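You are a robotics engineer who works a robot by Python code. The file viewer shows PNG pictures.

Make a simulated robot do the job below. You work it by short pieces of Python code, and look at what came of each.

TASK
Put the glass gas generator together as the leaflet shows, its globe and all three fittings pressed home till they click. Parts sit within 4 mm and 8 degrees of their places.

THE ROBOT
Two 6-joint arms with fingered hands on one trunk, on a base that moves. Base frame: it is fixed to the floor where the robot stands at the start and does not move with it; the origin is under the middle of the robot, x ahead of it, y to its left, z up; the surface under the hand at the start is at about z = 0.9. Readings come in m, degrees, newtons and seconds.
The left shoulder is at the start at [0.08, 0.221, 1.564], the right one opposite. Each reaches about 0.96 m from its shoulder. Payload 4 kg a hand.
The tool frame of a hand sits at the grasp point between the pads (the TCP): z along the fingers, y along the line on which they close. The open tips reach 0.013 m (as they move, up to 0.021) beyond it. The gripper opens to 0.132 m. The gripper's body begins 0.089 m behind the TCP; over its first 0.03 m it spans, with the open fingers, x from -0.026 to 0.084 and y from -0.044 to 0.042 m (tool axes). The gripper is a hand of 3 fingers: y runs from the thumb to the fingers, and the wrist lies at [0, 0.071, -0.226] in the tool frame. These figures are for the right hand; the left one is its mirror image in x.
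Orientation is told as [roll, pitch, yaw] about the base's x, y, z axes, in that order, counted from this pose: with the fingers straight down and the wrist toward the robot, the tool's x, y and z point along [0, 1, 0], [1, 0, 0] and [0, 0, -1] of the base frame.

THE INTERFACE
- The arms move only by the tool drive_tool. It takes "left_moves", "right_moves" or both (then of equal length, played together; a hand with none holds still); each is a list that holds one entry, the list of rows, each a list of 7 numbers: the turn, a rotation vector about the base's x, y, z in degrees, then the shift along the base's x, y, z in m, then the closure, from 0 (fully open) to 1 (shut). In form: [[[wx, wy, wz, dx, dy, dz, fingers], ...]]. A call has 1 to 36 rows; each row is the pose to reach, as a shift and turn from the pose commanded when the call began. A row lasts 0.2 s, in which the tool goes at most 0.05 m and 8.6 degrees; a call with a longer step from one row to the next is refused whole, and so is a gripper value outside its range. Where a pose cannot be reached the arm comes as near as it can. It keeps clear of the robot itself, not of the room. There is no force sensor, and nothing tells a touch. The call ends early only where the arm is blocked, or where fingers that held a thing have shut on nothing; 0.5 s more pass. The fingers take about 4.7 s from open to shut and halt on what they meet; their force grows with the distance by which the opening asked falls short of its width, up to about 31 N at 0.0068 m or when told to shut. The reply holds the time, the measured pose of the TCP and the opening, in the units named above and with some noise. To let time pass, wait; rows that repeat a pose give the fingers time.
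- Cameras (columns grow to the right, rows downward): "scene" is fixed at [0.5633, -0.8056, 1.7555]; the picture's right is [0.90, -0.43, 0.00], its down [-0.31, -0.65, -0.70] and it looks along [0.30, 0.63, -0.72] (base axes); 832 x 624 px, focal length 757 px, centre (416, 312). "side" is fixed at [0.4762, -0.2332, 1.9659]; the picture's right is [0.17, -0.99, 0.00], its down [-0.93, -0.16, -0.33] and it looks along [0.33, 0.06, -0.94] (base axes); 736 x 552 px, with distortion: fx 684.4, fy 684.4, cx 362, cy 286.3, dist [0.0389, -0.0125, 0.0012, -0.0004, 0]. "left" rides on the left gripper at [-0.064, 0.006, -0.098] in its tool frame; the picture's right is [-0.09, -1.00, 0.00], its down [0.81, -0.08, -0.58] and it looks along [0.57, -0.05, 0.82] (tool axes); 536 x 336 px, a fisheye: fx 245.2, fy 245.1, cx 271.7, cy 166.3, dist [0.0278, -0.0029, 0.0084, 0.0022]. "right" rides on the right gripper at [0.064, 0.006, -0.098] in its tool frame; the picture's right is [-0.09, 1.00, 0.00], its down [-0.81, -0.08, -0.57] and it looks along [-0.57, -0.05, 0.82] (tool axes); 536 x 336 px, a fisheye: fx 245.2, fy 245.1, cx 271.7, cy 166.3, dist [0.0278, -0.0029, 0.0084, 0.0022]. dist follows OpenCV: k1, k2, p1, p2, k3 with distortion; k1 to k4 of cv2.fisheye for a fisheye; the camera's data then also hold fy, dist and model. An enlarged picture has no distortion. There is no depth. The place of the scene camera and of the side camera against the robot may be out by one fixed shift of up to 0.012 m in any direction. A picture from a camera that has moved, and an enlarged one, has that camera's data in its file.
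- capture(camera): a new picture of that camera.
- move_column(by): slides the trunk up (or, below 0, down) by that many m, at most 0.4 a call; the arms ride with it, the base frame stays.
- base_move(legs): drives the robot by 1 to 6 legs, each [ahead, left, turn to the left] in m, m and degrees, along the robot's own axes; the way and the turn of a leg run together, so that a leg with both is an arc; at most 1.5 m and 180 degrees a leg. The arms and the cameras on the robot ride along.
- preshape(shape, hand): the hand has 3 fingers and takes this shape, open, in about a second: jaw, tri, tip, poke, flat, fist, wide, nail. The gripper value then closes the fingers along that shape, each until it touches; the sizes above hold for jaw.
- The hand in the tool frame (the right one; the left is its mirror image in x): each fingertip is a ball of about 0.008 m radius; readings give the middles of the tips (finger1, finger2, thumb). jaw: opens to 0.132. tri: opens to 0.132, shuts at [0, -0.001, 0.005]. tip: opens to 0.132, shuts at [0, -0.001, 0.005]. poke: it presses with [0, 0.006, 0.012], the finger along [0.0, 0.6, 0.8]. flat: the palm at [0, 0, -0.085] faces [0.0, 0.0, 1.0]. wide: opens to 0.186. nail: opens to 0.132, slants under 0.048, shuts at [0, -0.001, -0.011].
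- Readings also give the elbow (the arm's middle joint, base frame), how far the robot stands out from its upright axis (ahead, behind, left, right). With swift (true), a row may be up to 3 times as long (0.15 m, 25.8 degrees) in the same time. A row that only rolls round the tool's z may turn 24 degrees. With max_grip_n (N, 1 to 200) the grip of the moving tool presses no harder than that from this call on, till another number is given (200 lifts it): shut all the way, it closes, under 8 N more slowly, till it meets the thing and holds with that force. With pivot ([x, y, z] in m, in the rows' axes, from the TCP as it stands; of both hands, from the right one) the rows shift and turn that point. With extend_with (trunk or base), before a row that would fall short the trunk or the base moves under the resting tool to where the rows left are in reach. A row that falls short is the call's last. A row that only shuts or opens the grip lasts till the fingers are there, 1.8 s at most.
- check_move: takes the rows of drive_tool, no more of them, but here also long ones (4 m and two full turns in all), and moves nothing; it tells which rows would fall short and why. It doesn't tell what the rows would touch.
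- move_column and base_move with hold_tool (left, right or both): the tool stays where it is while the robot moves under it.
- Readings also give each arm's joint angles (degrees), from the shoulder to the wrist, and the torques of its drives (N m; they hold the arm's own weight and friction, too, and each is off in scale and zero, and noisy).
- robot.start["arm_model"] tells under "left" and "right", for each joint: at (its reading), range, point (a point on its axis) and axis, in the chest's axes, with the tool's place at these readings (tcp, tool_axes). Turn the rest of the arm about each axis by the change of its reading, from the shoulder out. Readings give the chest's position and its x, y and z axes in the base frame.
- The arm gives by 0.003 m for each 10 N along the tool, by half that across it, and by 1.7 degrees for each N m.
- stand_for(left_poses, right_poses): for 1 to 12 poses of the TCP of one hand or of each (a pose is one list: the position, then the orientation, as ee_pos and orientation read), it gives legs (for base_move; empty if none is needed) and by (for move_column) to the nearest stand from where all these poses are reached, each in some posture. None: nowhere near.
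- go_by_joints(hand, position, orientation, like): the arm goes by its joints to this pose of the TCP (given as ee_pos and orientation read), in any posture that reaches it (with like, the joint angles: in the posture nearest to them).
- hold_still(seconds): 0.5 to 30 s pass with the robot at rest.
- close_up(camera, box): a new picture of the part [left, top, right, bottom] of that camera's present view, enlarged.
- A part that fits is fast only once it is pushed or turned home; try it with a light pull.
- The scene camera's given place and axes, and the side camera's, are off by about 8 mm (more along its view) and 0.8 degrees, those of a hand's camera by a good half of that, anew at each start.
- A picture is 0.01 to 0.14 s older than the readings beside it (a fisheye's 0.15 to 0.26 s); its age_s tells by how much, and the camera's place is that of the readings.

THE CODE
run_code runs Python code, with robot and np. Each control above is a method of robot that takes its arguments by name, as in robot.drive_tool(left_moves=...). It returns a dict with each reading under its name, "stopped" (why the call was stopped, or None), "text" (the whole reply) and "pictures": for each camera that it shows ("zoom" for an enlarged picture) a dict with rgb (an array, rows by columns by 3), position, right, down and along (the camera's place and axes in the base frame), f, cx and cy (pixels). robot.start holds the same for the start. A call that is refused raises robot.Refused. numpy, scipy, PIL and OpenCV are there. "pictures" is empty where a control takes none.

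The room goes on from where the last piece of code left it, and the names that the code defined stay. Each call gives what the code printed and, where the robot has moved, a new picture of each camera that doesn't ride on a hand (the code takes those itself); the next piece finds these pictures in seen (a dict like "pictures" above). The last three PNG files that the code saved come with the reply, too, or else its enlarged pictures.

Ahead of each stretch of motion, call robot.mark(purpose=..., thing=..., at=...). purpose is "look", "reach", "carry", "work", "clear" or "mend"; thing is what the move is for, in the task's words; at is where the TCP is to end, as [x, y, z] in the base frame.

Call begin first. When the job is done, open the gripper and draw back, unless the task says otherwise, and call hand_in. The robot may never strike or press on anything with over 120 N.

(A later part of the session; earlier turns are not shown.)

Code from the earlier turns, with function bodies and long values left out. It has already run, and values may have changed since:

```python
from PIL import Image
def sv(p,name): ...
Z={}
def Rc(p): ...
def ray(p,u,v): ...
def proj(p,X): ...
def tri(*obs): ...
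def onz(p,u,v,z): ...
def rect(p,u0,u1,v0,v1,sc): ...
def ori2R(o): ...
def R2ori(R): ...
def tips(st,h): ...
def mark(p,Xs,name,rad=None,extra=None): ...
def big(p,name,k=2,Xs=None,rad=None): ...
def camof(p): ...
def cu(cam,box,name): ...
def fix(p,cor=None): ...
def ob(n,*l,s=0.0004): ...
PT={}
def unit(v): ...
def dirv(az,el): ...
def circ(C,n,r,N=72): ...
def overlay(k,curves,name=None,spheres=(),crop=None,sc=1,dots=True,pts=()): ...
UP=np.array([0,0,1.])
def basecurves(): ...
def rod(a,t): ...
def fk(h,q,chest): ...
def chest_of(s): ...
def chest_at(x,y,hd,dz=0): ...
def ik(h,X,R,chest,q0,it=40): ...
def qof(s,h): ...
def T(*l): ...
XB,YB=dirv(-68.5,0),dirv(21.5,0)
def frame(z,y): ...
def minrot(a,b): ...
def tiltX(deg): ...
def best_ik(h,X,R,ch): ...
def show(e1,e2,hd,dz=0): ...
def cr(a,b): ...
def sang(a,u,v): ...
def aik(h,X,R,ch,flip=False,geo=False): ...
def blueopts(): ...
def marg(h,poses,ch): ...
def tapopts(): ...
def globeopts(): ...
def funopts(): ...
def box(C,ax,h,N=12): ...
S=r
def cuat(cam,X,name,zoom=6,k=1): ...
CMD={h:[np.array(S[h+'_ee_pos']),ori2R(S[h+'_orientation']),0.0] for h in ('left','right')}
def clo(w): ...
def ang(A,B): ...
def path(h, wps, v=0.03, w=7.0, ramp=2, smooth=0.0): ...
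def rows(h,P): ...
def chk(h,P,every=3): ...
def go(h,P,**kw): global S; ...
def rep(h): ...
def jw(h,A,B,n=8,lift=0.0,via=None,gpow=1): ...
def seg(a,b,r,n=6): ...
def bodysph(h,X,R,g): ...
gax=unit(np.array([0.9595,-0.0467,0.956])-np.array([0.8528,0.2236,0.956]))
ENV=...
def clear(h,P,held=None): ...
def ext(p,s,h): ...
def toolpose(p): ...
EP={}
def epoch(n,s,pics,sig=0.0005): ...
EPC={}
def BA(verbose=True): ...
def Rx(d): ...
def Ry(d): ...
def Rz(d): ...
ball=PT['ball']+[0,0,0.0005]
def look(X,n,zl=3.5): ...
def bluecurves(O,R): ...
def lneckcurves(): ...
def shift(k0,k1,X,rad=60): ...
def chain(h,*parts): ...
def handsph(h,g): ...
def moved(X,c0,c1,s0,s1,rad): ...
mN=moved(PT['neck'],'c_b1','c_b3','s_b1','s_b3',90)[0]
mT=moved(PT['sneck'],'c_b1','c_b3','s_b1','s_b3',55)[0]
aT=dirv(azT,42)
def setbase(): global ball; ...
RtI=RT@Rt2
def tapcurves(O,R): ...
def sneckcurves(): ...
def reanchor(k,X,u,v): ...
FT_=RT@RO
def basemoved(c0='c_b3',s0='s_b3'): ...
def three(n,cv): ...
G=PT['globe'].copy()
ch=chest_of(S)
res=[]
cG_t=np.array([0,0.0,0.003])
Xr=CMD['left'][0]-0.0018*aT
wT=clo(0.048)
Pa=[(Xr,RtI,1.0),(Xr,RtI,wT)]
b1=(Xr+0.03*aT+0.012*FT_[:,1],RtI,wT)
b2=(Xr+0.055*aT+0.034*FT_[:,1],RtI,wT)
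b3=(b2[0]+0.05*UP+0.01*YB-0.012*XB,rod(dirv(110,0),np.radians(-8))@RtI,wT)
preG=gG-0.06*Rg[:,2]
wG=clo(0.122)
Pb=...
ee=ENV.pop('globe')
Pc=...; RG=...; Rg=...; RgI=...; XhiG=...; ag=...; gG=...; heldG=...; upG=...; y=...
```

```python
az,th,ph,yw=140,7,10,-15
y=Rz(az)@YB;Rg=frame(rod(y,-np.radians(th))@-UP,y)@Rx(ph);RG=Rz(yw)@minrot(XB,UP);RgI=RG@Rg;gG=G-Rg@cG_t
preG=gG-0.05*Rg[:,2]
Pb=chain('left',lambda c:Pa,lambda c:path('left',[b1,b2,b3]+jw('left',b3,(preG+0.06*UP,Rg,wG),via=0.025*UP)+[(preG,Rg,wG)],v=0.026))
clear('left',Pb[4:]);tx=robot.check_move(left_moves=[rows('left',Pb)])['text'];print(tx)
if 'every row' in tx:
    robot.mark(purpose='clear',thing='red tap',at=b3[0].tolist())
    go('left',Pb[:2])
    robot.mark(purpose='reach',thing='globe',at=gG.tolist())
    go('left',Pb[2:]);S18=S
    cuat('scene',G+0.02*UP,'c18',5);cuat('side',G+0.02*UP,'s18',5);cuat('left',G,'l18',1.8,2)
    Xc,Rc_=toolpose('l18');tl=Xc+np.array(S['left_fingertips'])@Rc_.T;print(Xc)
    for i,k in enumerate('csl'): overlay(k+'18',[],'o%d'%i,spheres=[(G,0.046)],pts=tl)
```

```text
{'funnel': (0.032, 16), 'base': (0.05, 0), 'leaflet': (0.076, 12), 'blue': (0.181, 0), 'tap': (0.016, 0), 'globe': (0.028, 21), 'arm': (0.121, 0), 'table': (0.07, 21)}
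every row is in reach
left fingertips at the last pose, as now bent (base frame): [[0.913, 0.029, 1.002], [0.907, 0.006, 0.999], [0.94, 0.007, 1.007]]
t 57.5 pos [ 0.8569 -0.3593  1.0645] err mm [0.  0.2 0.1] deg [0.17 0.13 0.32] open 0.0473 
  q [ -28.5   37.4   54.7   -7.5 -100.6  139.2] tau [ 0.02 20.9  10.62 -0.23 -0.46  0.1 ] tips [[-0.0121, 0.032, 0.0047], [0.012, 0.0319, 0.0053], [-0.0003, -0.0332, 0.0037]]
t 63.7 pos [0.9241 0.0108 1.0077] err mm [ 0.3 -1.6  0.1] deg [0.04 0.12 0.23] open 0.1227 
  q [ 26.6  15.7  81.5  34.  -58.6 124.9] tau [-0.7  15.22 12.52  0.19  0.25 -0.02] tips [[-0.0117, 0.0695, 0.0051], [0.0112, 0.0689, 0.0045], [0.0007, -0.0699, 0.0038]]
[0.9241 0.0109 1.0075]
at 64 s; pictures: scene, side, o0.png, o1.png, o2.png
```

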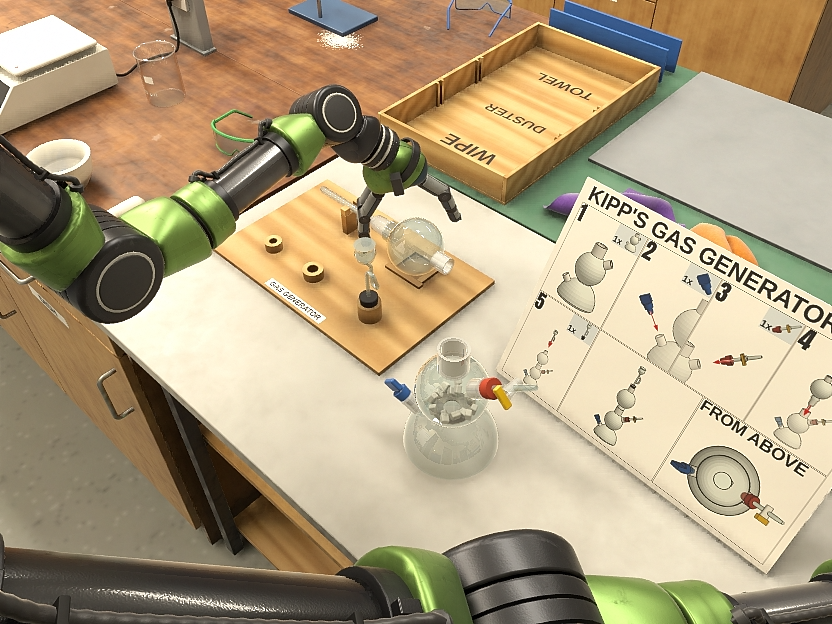

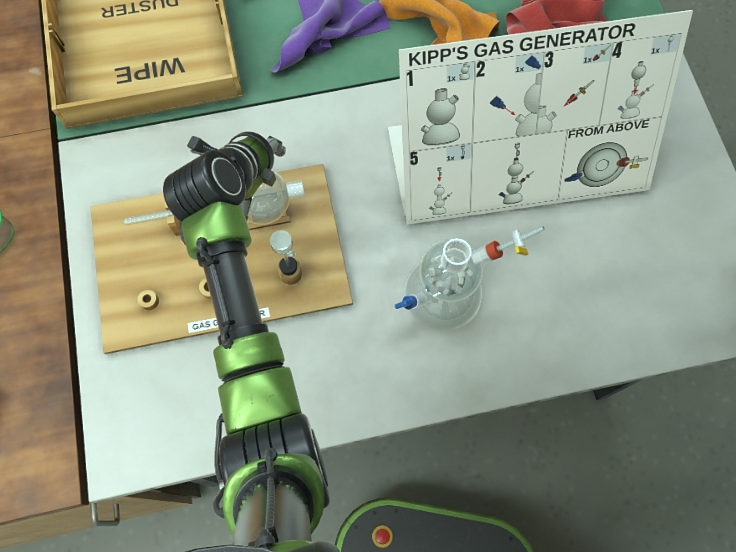

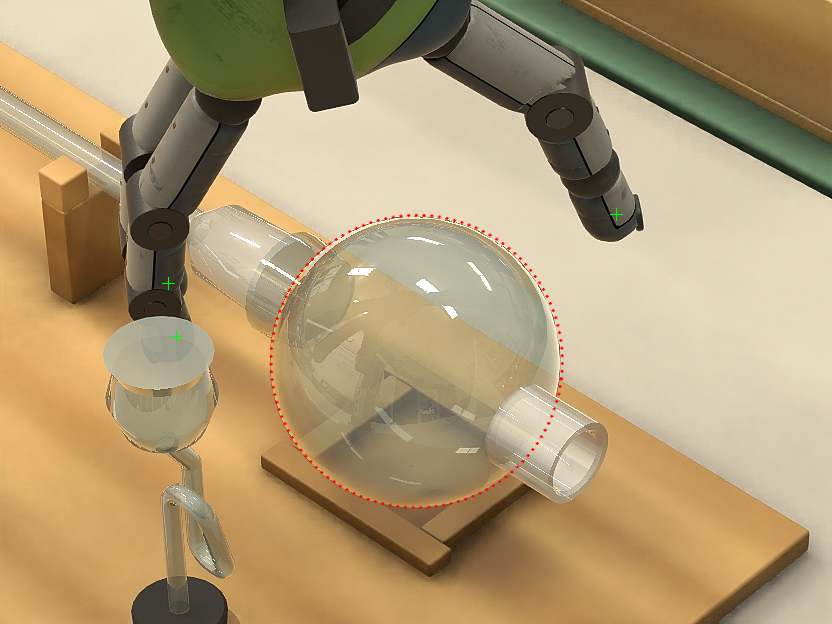

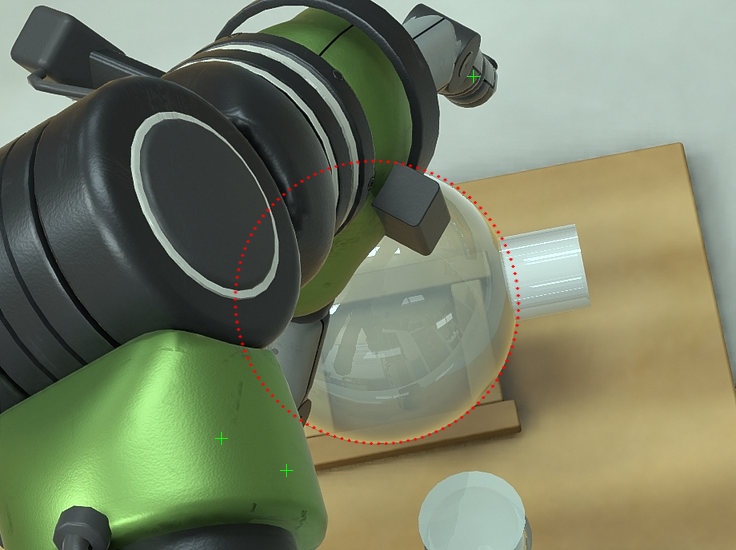

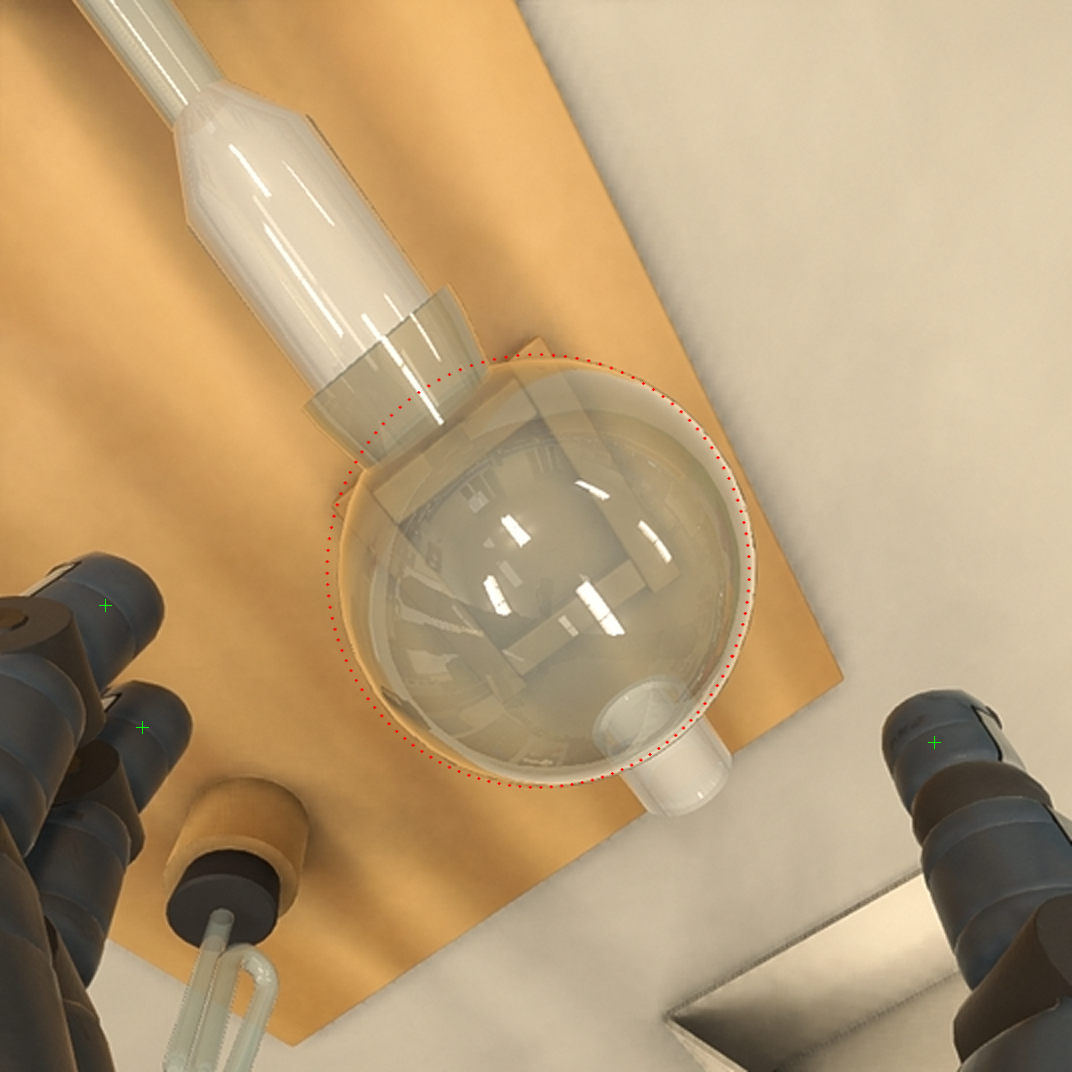

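```python
epoch('e',S18,['l18'])
ob('e0',('l18',103,612),s=0.0008);ob('e1',('l18',140,733),s=0.0008);ob('e2',('l18',938,741),('c18',609,217),s=0.0007)
ob('globe',('l18',547,570),s=0.0005);ob('trayFR',('l18',844,679),s=0.0007);ob('blktop',('l18',222,910),s=0.0007)
BA(['e0','e1','e2','globe','trayFR','blktop','funtop','neck'])
G=PT['globe'].copy();cG_t=np.array([0,0.0005,0.003])
act=EP['e'][0]+EPC['e'][:3];OFF=act-CMD['left'][0];print(OFF)
gG=G-Rg@cG_t-OFF
robot.mark(purpose='reach',thing='globe',at=gG.tolist())
P=path('left',[(gG-0.012*Rg[:,2],Rg,clo(0.116)),(gG,Rg,clo(0.108))],v=0.01)+[(gG,Rg,1.0)]*2
go('left',P,max_grip_n=26)
cuat('scene',G,'c19',5);cuat('left',G,'l19',1.4,2)
Xc,Rc_=toolpose('l19');tl=Xc+np.array(S['left_fingertips'])@Rc_.T;print(Xc)
for i,k in enumerate('cl'): overlay(k+'19',[],'o%d'%i,spheres=[(G,0.0455)],pts=tl)
```

```text
scene [-6.0496  5.5378  3.6876] [-0.3571 -0.5405  0.6329]
side [-3.6495  7.2985 -1.7706] [-0.4473 -0.0672  0.4763]
left [-0.1846 -1.6113  4.1342] [-0.0081  0.1288 -0.1208]
right [-2.5313  1.267   1.383 ] [-0.0594 -0.1406 -0.0731]
l [ 0.1  0.7 -0.6] [0.05 0.01 0.07]
r [-0.3 -1.1 -0.7] [-0.   -0.01  0.02]
a [ 0.3 -0.3  0.1] [-0.08 -0.02  0.02]
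b [ 0.1  0.1 -0.4] [ 0.02 -0.01  0.02]
d [0.4 0.5 0.6] [ 0.01  0.01 -0.03]
e [-0.9 -0.1 -0. ] [0.   0.03 0.01]
blktop [ 0.8264 -0.0494  0.9508] [('c_t2', 0.3), ('s_t3', 0.4), ('l18', 0.3)]
e0 [0.8632 0.0448 0.9922] [('l18', 0.9)]
e1 [0.8565 0.0231 0.9901] [('l18', 0.8)]
e2 [ 0.9886 -0.0127  1.0155] [('l18', 0.6), ('c18', 0.6)]
funtop [ 0.8264 -0.0495  1.0521] [('c_t2', 0.2), ('s_t3', 0.2)]
globe [0.9363 0.0169 0.9536] [('c_t2', 0.4), ('s_t3', 0.6), ('l18', 0.5)]
neck [ 0.8354 -0.3019  1.086 ] [('c_b1', 0.0), ('s_b1', 0.0)]
trayFR [ 1.035  -0.0657  0.9086] [('c_t2', 0.3), ('s_t3', 0.6), ('l18', 0.5)]
cost 45.872881986652686
[-0.0006 -0.0016 -0.0001]
t 67.1 pos [0.9371 0.0176 0.9564] err mm [ 0.3 -0.6 -0.4] deg [0.04 0.12 0.23] open 0.0827 
  q [ 26.5  18.9  68.5  38.1 -50.6 117.8] tau [ 0.65 16.5  12.41  0.24  0.12 -0.01] tips [[-0.0125, 0.0504, 0.0058], [0.0117, 0.0505, 0.0057], [-0.0008, -0.0494, 0.0039]]
[0.9366 0.0153 0.9578]
at 67 s; pictures: scene, side, l19.png, o0.png, o1.png
```

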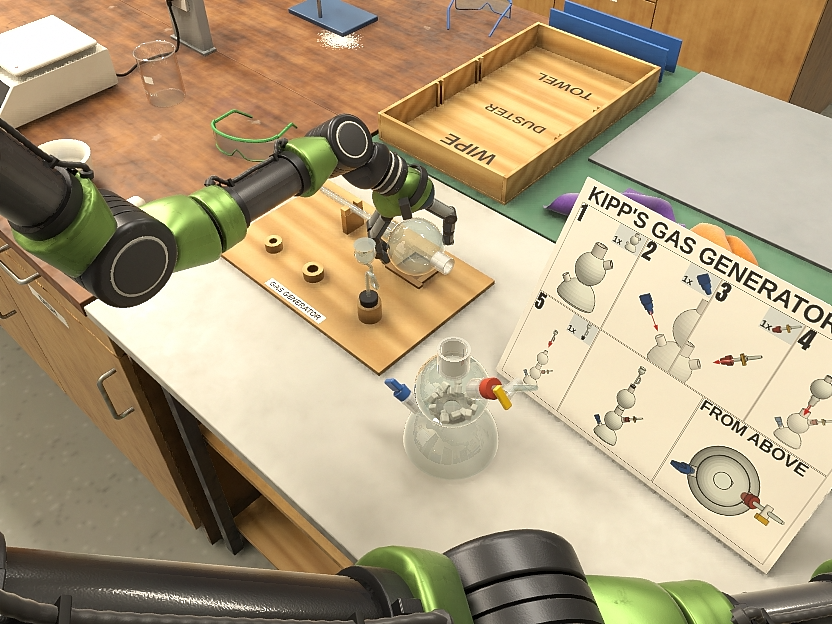

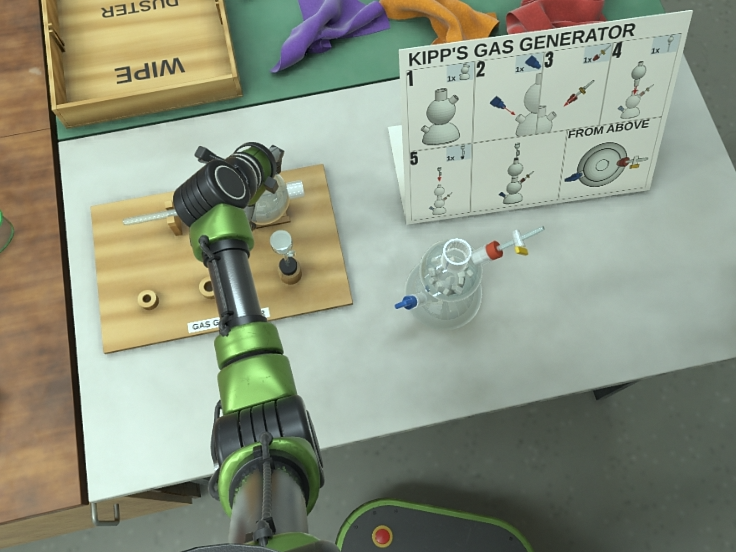

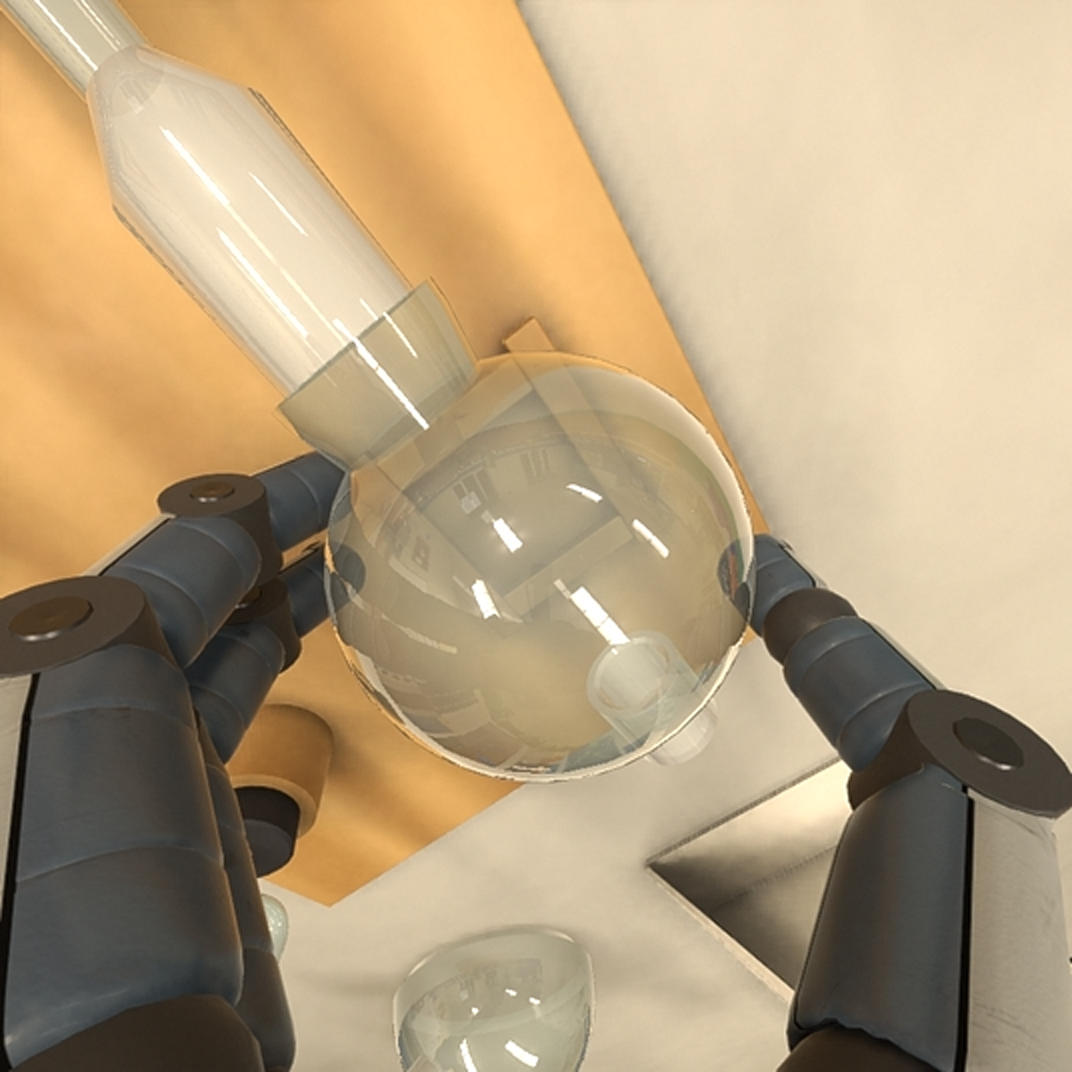

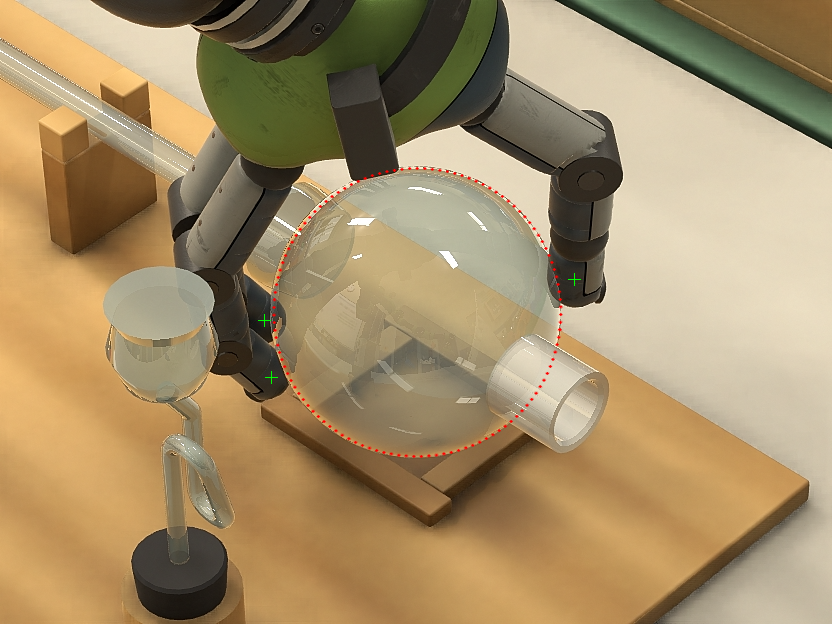

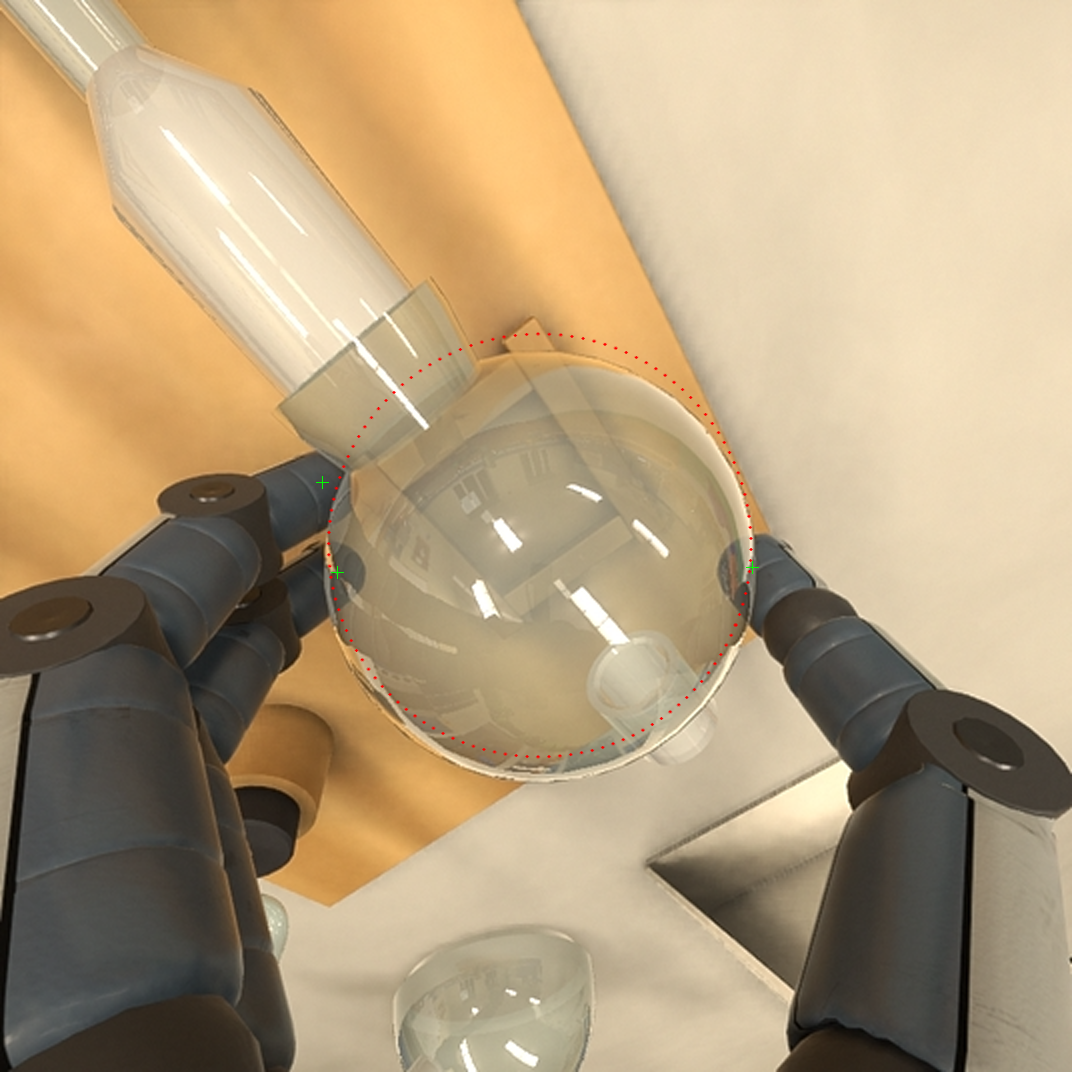

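```python
cu('left',[120,0,400,176],'lg0');big(Z['lg0'],'lg0')
XhomeG=mN+0.058*UP-RgI@cG_t
robot.mark(purpose='carry',thing='globe',at=XhomeG.tolist())
go('left',path('left',[(gG+0.045*UP,Rg,1.0)],v=0.009))
cu('left',[120,0,400,176],'lg1');big(Z['lg1'],'lg1')
cuat('scene',[0.84,-0.31,1.05],'c_b4',5);cuat('side',[0.84,-0.32,1.04],'s_b4',4.2)
Image.fromarray((Z['lg0']['rgb']//2+Z['lg1']['rgb']//2)).save('o0.png')
Y=moved(PT['neck'],'c_b1','c_b4','s_b1','s_b4',80);print(Y);mN=Y[0]
```

```text
t 69.1 pos [0.9382 0.0178 1.0016] err mm [ 1.4 -0.4 -0.2] deg [0.04 0.12 0.23] open 0.083 
  q [ 26.5  18.2  76.8  34.7 -56.8 123.5] tau [-0.22 17.52 13.55  0.28  0.23  0.09] tips [[-0.0125, 0.0504, 0.0058], [0.0117, 0.0505, 0.0057], [-0.0008, -0.0494, 0.0039]]
(array([ 0.8352, -0.3007,  1.086 ]), [0.0, 0.0], 0.91, 0.94)
at 69 s; pictures: scene, side, c_b4.png, s_b4.png, o0.png
```

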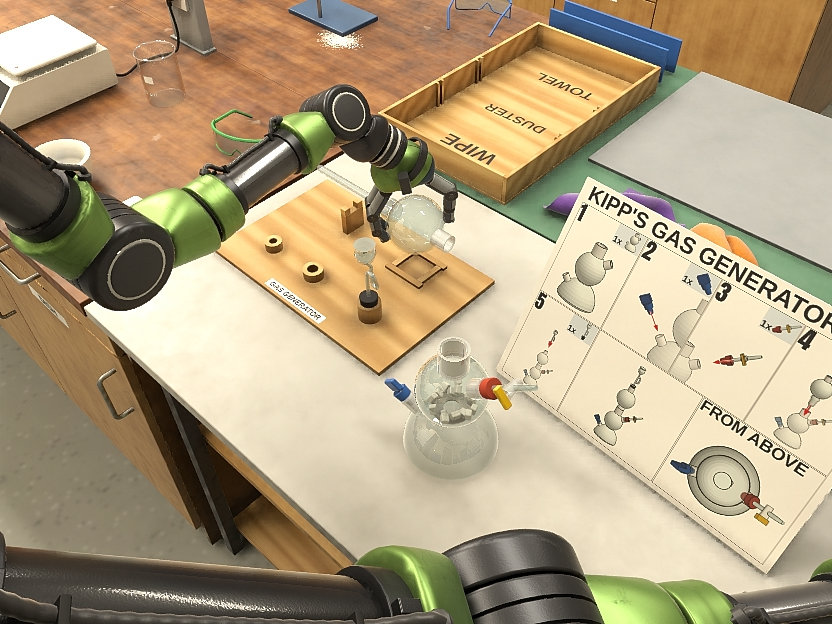

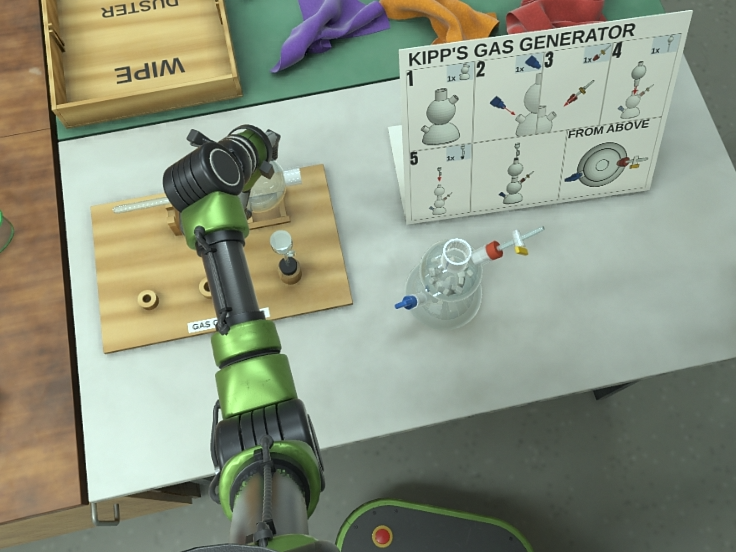

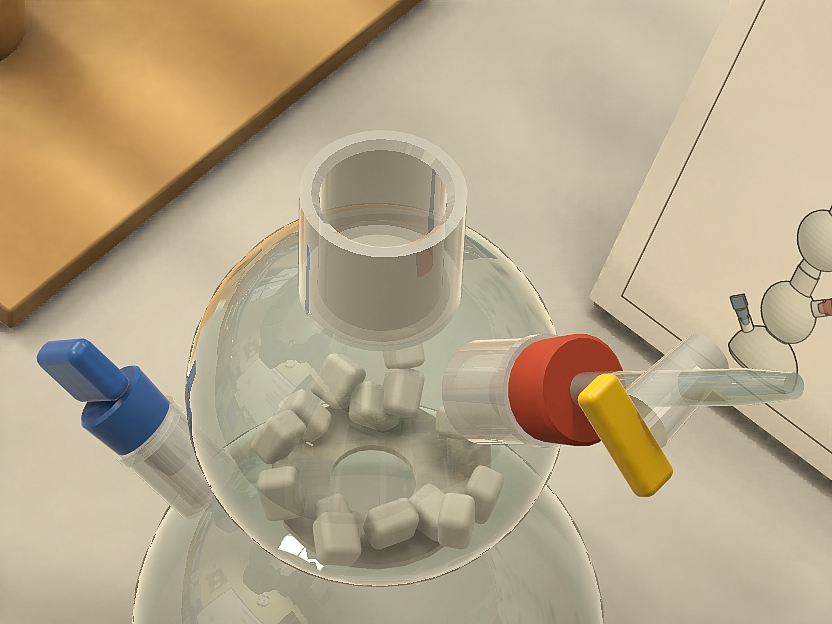

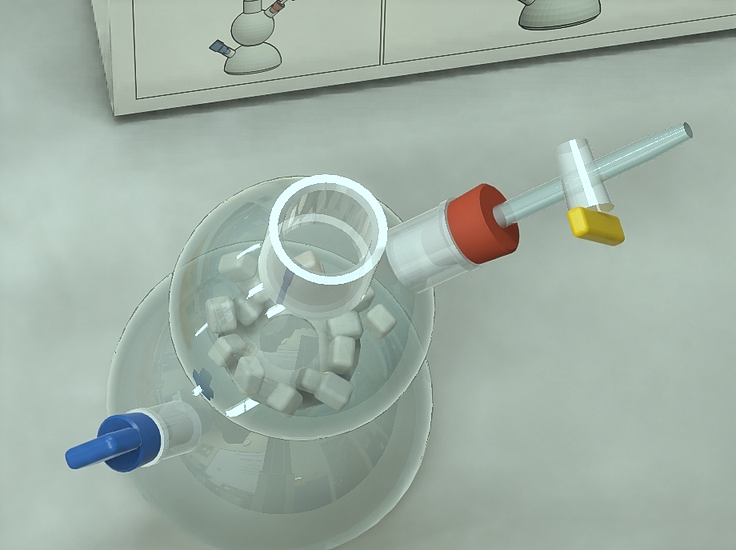

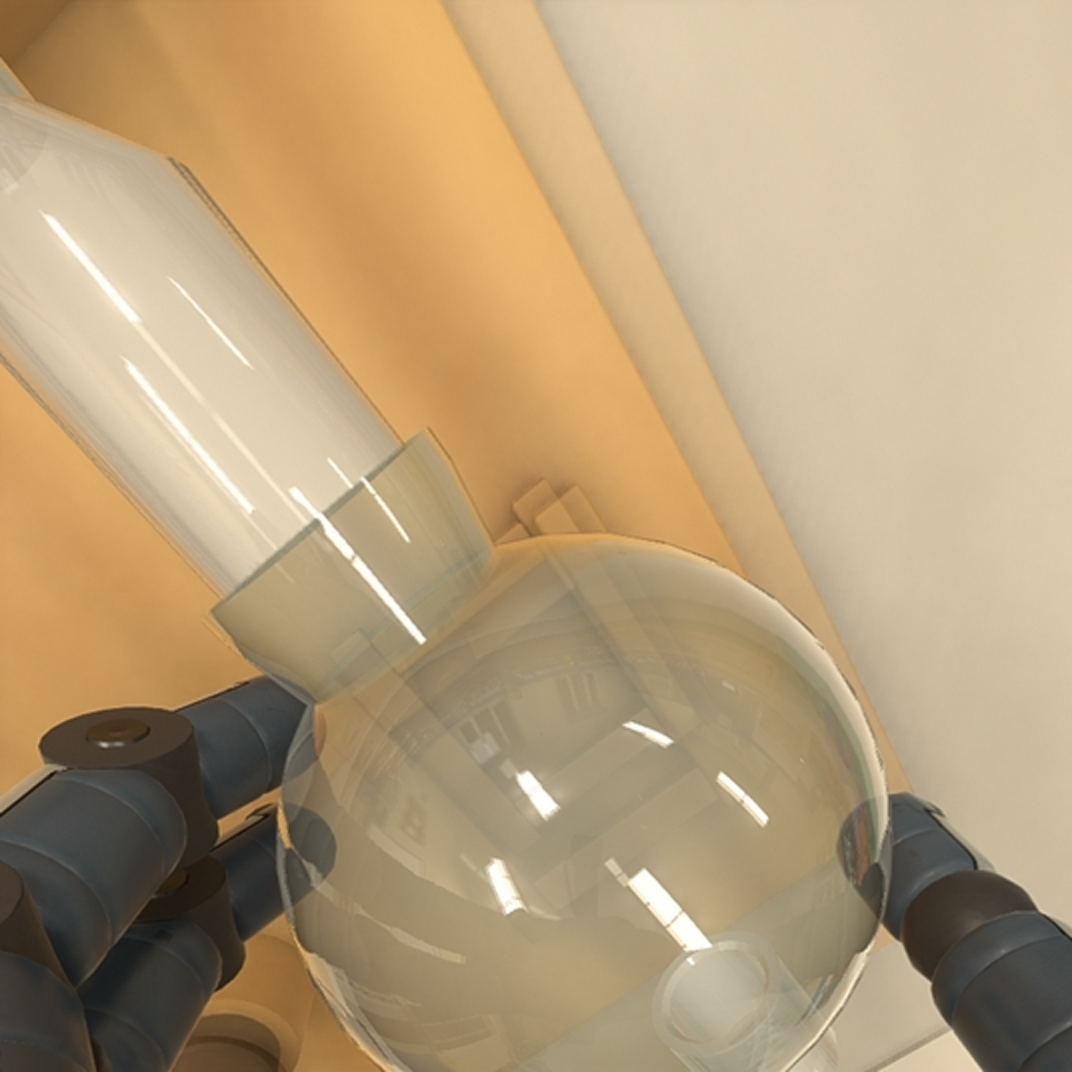

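```python
tip0=T(('c_t1',604,70),('s_t4',47,324),('l_a',249,558))[0];nk0=T(('c_t2',566,320),('s_t3',378,119))[0];c0=T(('c_t2',395,215.5),('s_t3',231,145.5))[0]
print(tip0,c0,nk0,np.linalg.norm(tip0-c0),np.linalg.norm(nk0-c0))
gax=unit((c0-tip0)*[1,1,0]);ag=Rg.T@gax;print(gax,XB)
cG_t=np.array([0.001,0.0005,0.001])
RG=Rz(-15)@minrot(gax,UP);RgI=RG@Rg
heldG=[(*cG_t,0.047)]+seg(cG_t+0.05*ag,cG_t+0.06*ag,0.017,2)+seg(cG_t-0.05*ag,cG_t-0.09*ag,0.018,3)+seg(cG_t-0.1*ag,cG_t-0.217*ag,0.006,20)
XhiG=mN+(0.222+0.018)*UP-RgI@cG_t-OFF
ENV.pop('globe',None);setbase()
P=path('left',jw('left',tuple(CMD['left']),(XhiG+0.012*UP,RgI,1.0),via=0.07*UP+0.035*YB,n=10)+[(XhiG,RgI,1.0)],v=0.022,w=4.5,ramp=3)
chk('left',P);clear('left',P,heldG)
```

```text
[0.8535 0.2221 0.9581] [0.9355 0.0159 0.9551] [ 0.9606 -0.0481  0.9542] 0.22189910688961012 0.06876586741972823
[ 0.3697 -0.9292 -0.    ] [ 0.3665 -0.9304  0.    ]
27 rows
0 [0.9369 0.0166 1.0053] [ -7.  10. 160.] 1.0 [ 26.  19.  77.  35. -57. 124.]
3 [ 0.938  -0.005   1.0518] [ -2.  16. 162.] 1.0 [ 27.  17.  85.  40. -61. 129.]
6 [ 0.9373 -0.0348  1.1091] [  5.  23. 165.] 1.0 [ 27.  16.  94.  46. -65. 136.]
9 [ 0.9331 -0.069   1.165 ] [ 15.  29. 169.] 1.0 [ 28.  15. 101.  53. -66. 144.]
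12 [ 0.9245 -0.1076  1.2169] [ 27.  35. 174.] 1.0 [ 28.  13. 107.  61. -66. 152.]
15 [ 0.9103 -0.1517  1.2629] [  42.   40. -179.] 1.0 [ 27.  10. 111.  69. -63. 158.]
18 [ 0.8904 -0.1991  1.2991] [  59.   42. -172.] 1.0 [ 25.   7. 114.  79. -58. 162.]
21 [ 0.8656 -0.2478  1.3236] [  75.   42. -165.] 1.0 [ 21.   2. 116.  90. -53. 162.]
24 [ 0.8402 -0.2915  1.3311] [  90.   41. -161.] 1.0 [ 16.  -2. 115. 103. -48. 156.]
26 [ 0.8365 -0.2978  1.3257] [  92.   41. -160.] 1.0 [ 15.  -3. 114. 106. -48. 154.]
every row is in reach
left fingertips at the last pose, as now bent (base frame): [[0.809, -0.313, 1.284], [0.793, -0.318, 1.302], [0.873, -0.289, 1.358]]
{'funnel': (0.051, 2), 'base': (0.185, 26), 'leaflet': (0.157, 10), 'blue': (0.238, 0), 'tap': (0.203, 26), 'arm': (0.302, 26), 'table': (0.077, 0), 'held-funnel': (0.042, 15), 'held-base': (0.021, 26), 'held-leaflet': (0.117, 6), 'held-blue': (0.131, 22), 'held-tap': (0.053, 26), 'held-arm': (0.31, 26), 'held-table': (0.047, 0)}
at 69 s; pictures: scene, side
```

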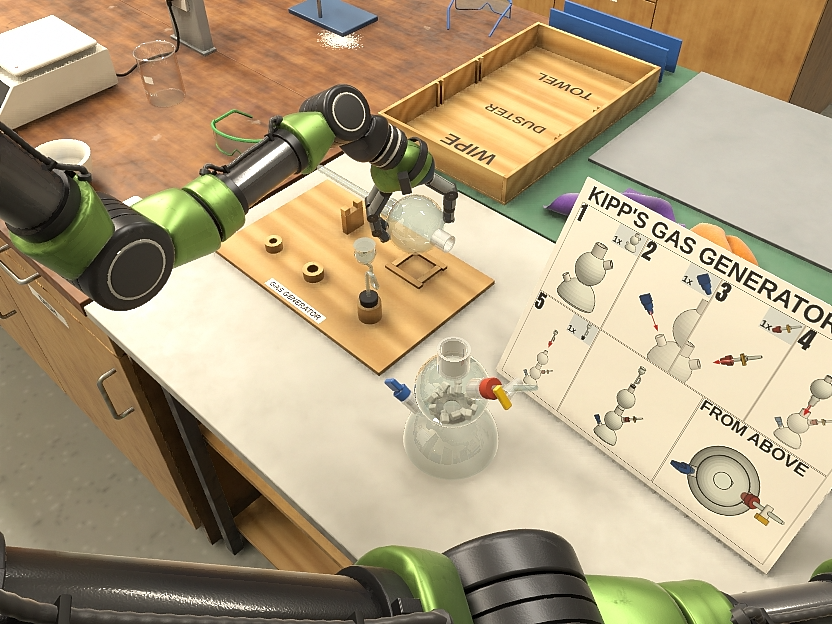

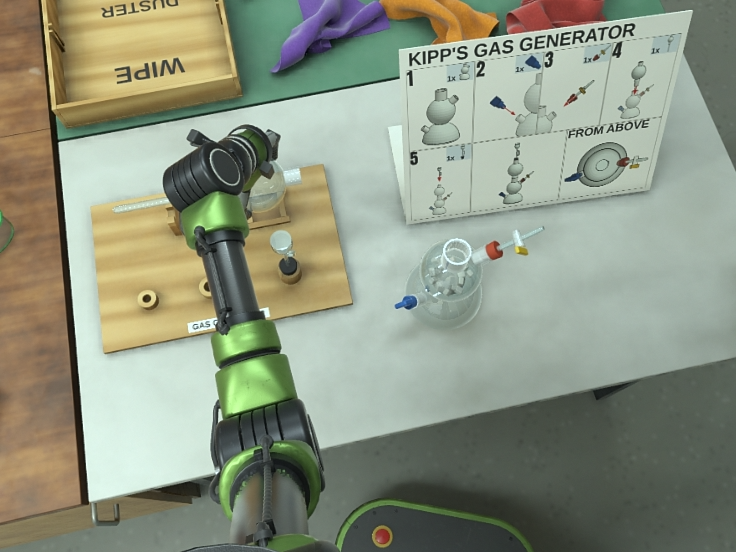

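```python
go('left',P)
def globecurves(C,a=UP):
    return [circ(C-0.222*a,a,0.004,14),circ(C-0.217*a,a,0.0055,18),circ(C-0.16*a,a,0.0055,18),circ(C-0.098*a,a,0.0055,18),circ(C-0.058*a,a,0.0178,44),circ(C+0.0688*a,a,0.0145,40)]
C=mN+0.24*UP
cuat('scene',mN+0.05*UP,'c20');cuat('side',mN+0.09*UP,'s20');cuat('scene',C,'c20b',4);cuat('side',C,'s20b',4.5)
cv=globecurves(C)
Image.fromarray(np.hstack([overlay('c20',cv,crop=[216,0,616,624]),overlay('c20b',cv,spheres=[(C,0.0455)],crop=[150,0,700,624])])).resize((1425,936),Image.BICUBIC).save('o0.png')
Image.fromarray(np.hstack([overlay('s20',cv,crop=[168,0,568,550]),overlay('s20b',cv,spheres=[(C,0.0455)],crop=[100,0,650,550])])).resize((1425,825),Image.BICUBIC).save('o1.png')
cu('left',[120,0,400,176],'lg2');big(Z['lg2'],'lg2')
Image.fromarray((Z['lg0']['rgb']//2+Z['lg2']['rgb']//2)).save('lg2.png')
```

```text
t 75.6 pos [ 0.8366 -0.2972  1.3265] err mm [0.1 0.6 0.8] deg [ 0.04  0.2  -0.34] open 0.083 
  q [ 15.3  -3.5 115.  105.8 -48.7 154.2] tau [ 0.68  9.65 12.45  0.87  0.    0.18] tips [[-0.0125, 0.0504, 0.0058], [0.0117, 0.0505, 0.0057], [-0.0008, -0.0494, 0.0039]]
at 76 s; pictures: scene, side, o0.png, o1.png, lg2.png
```

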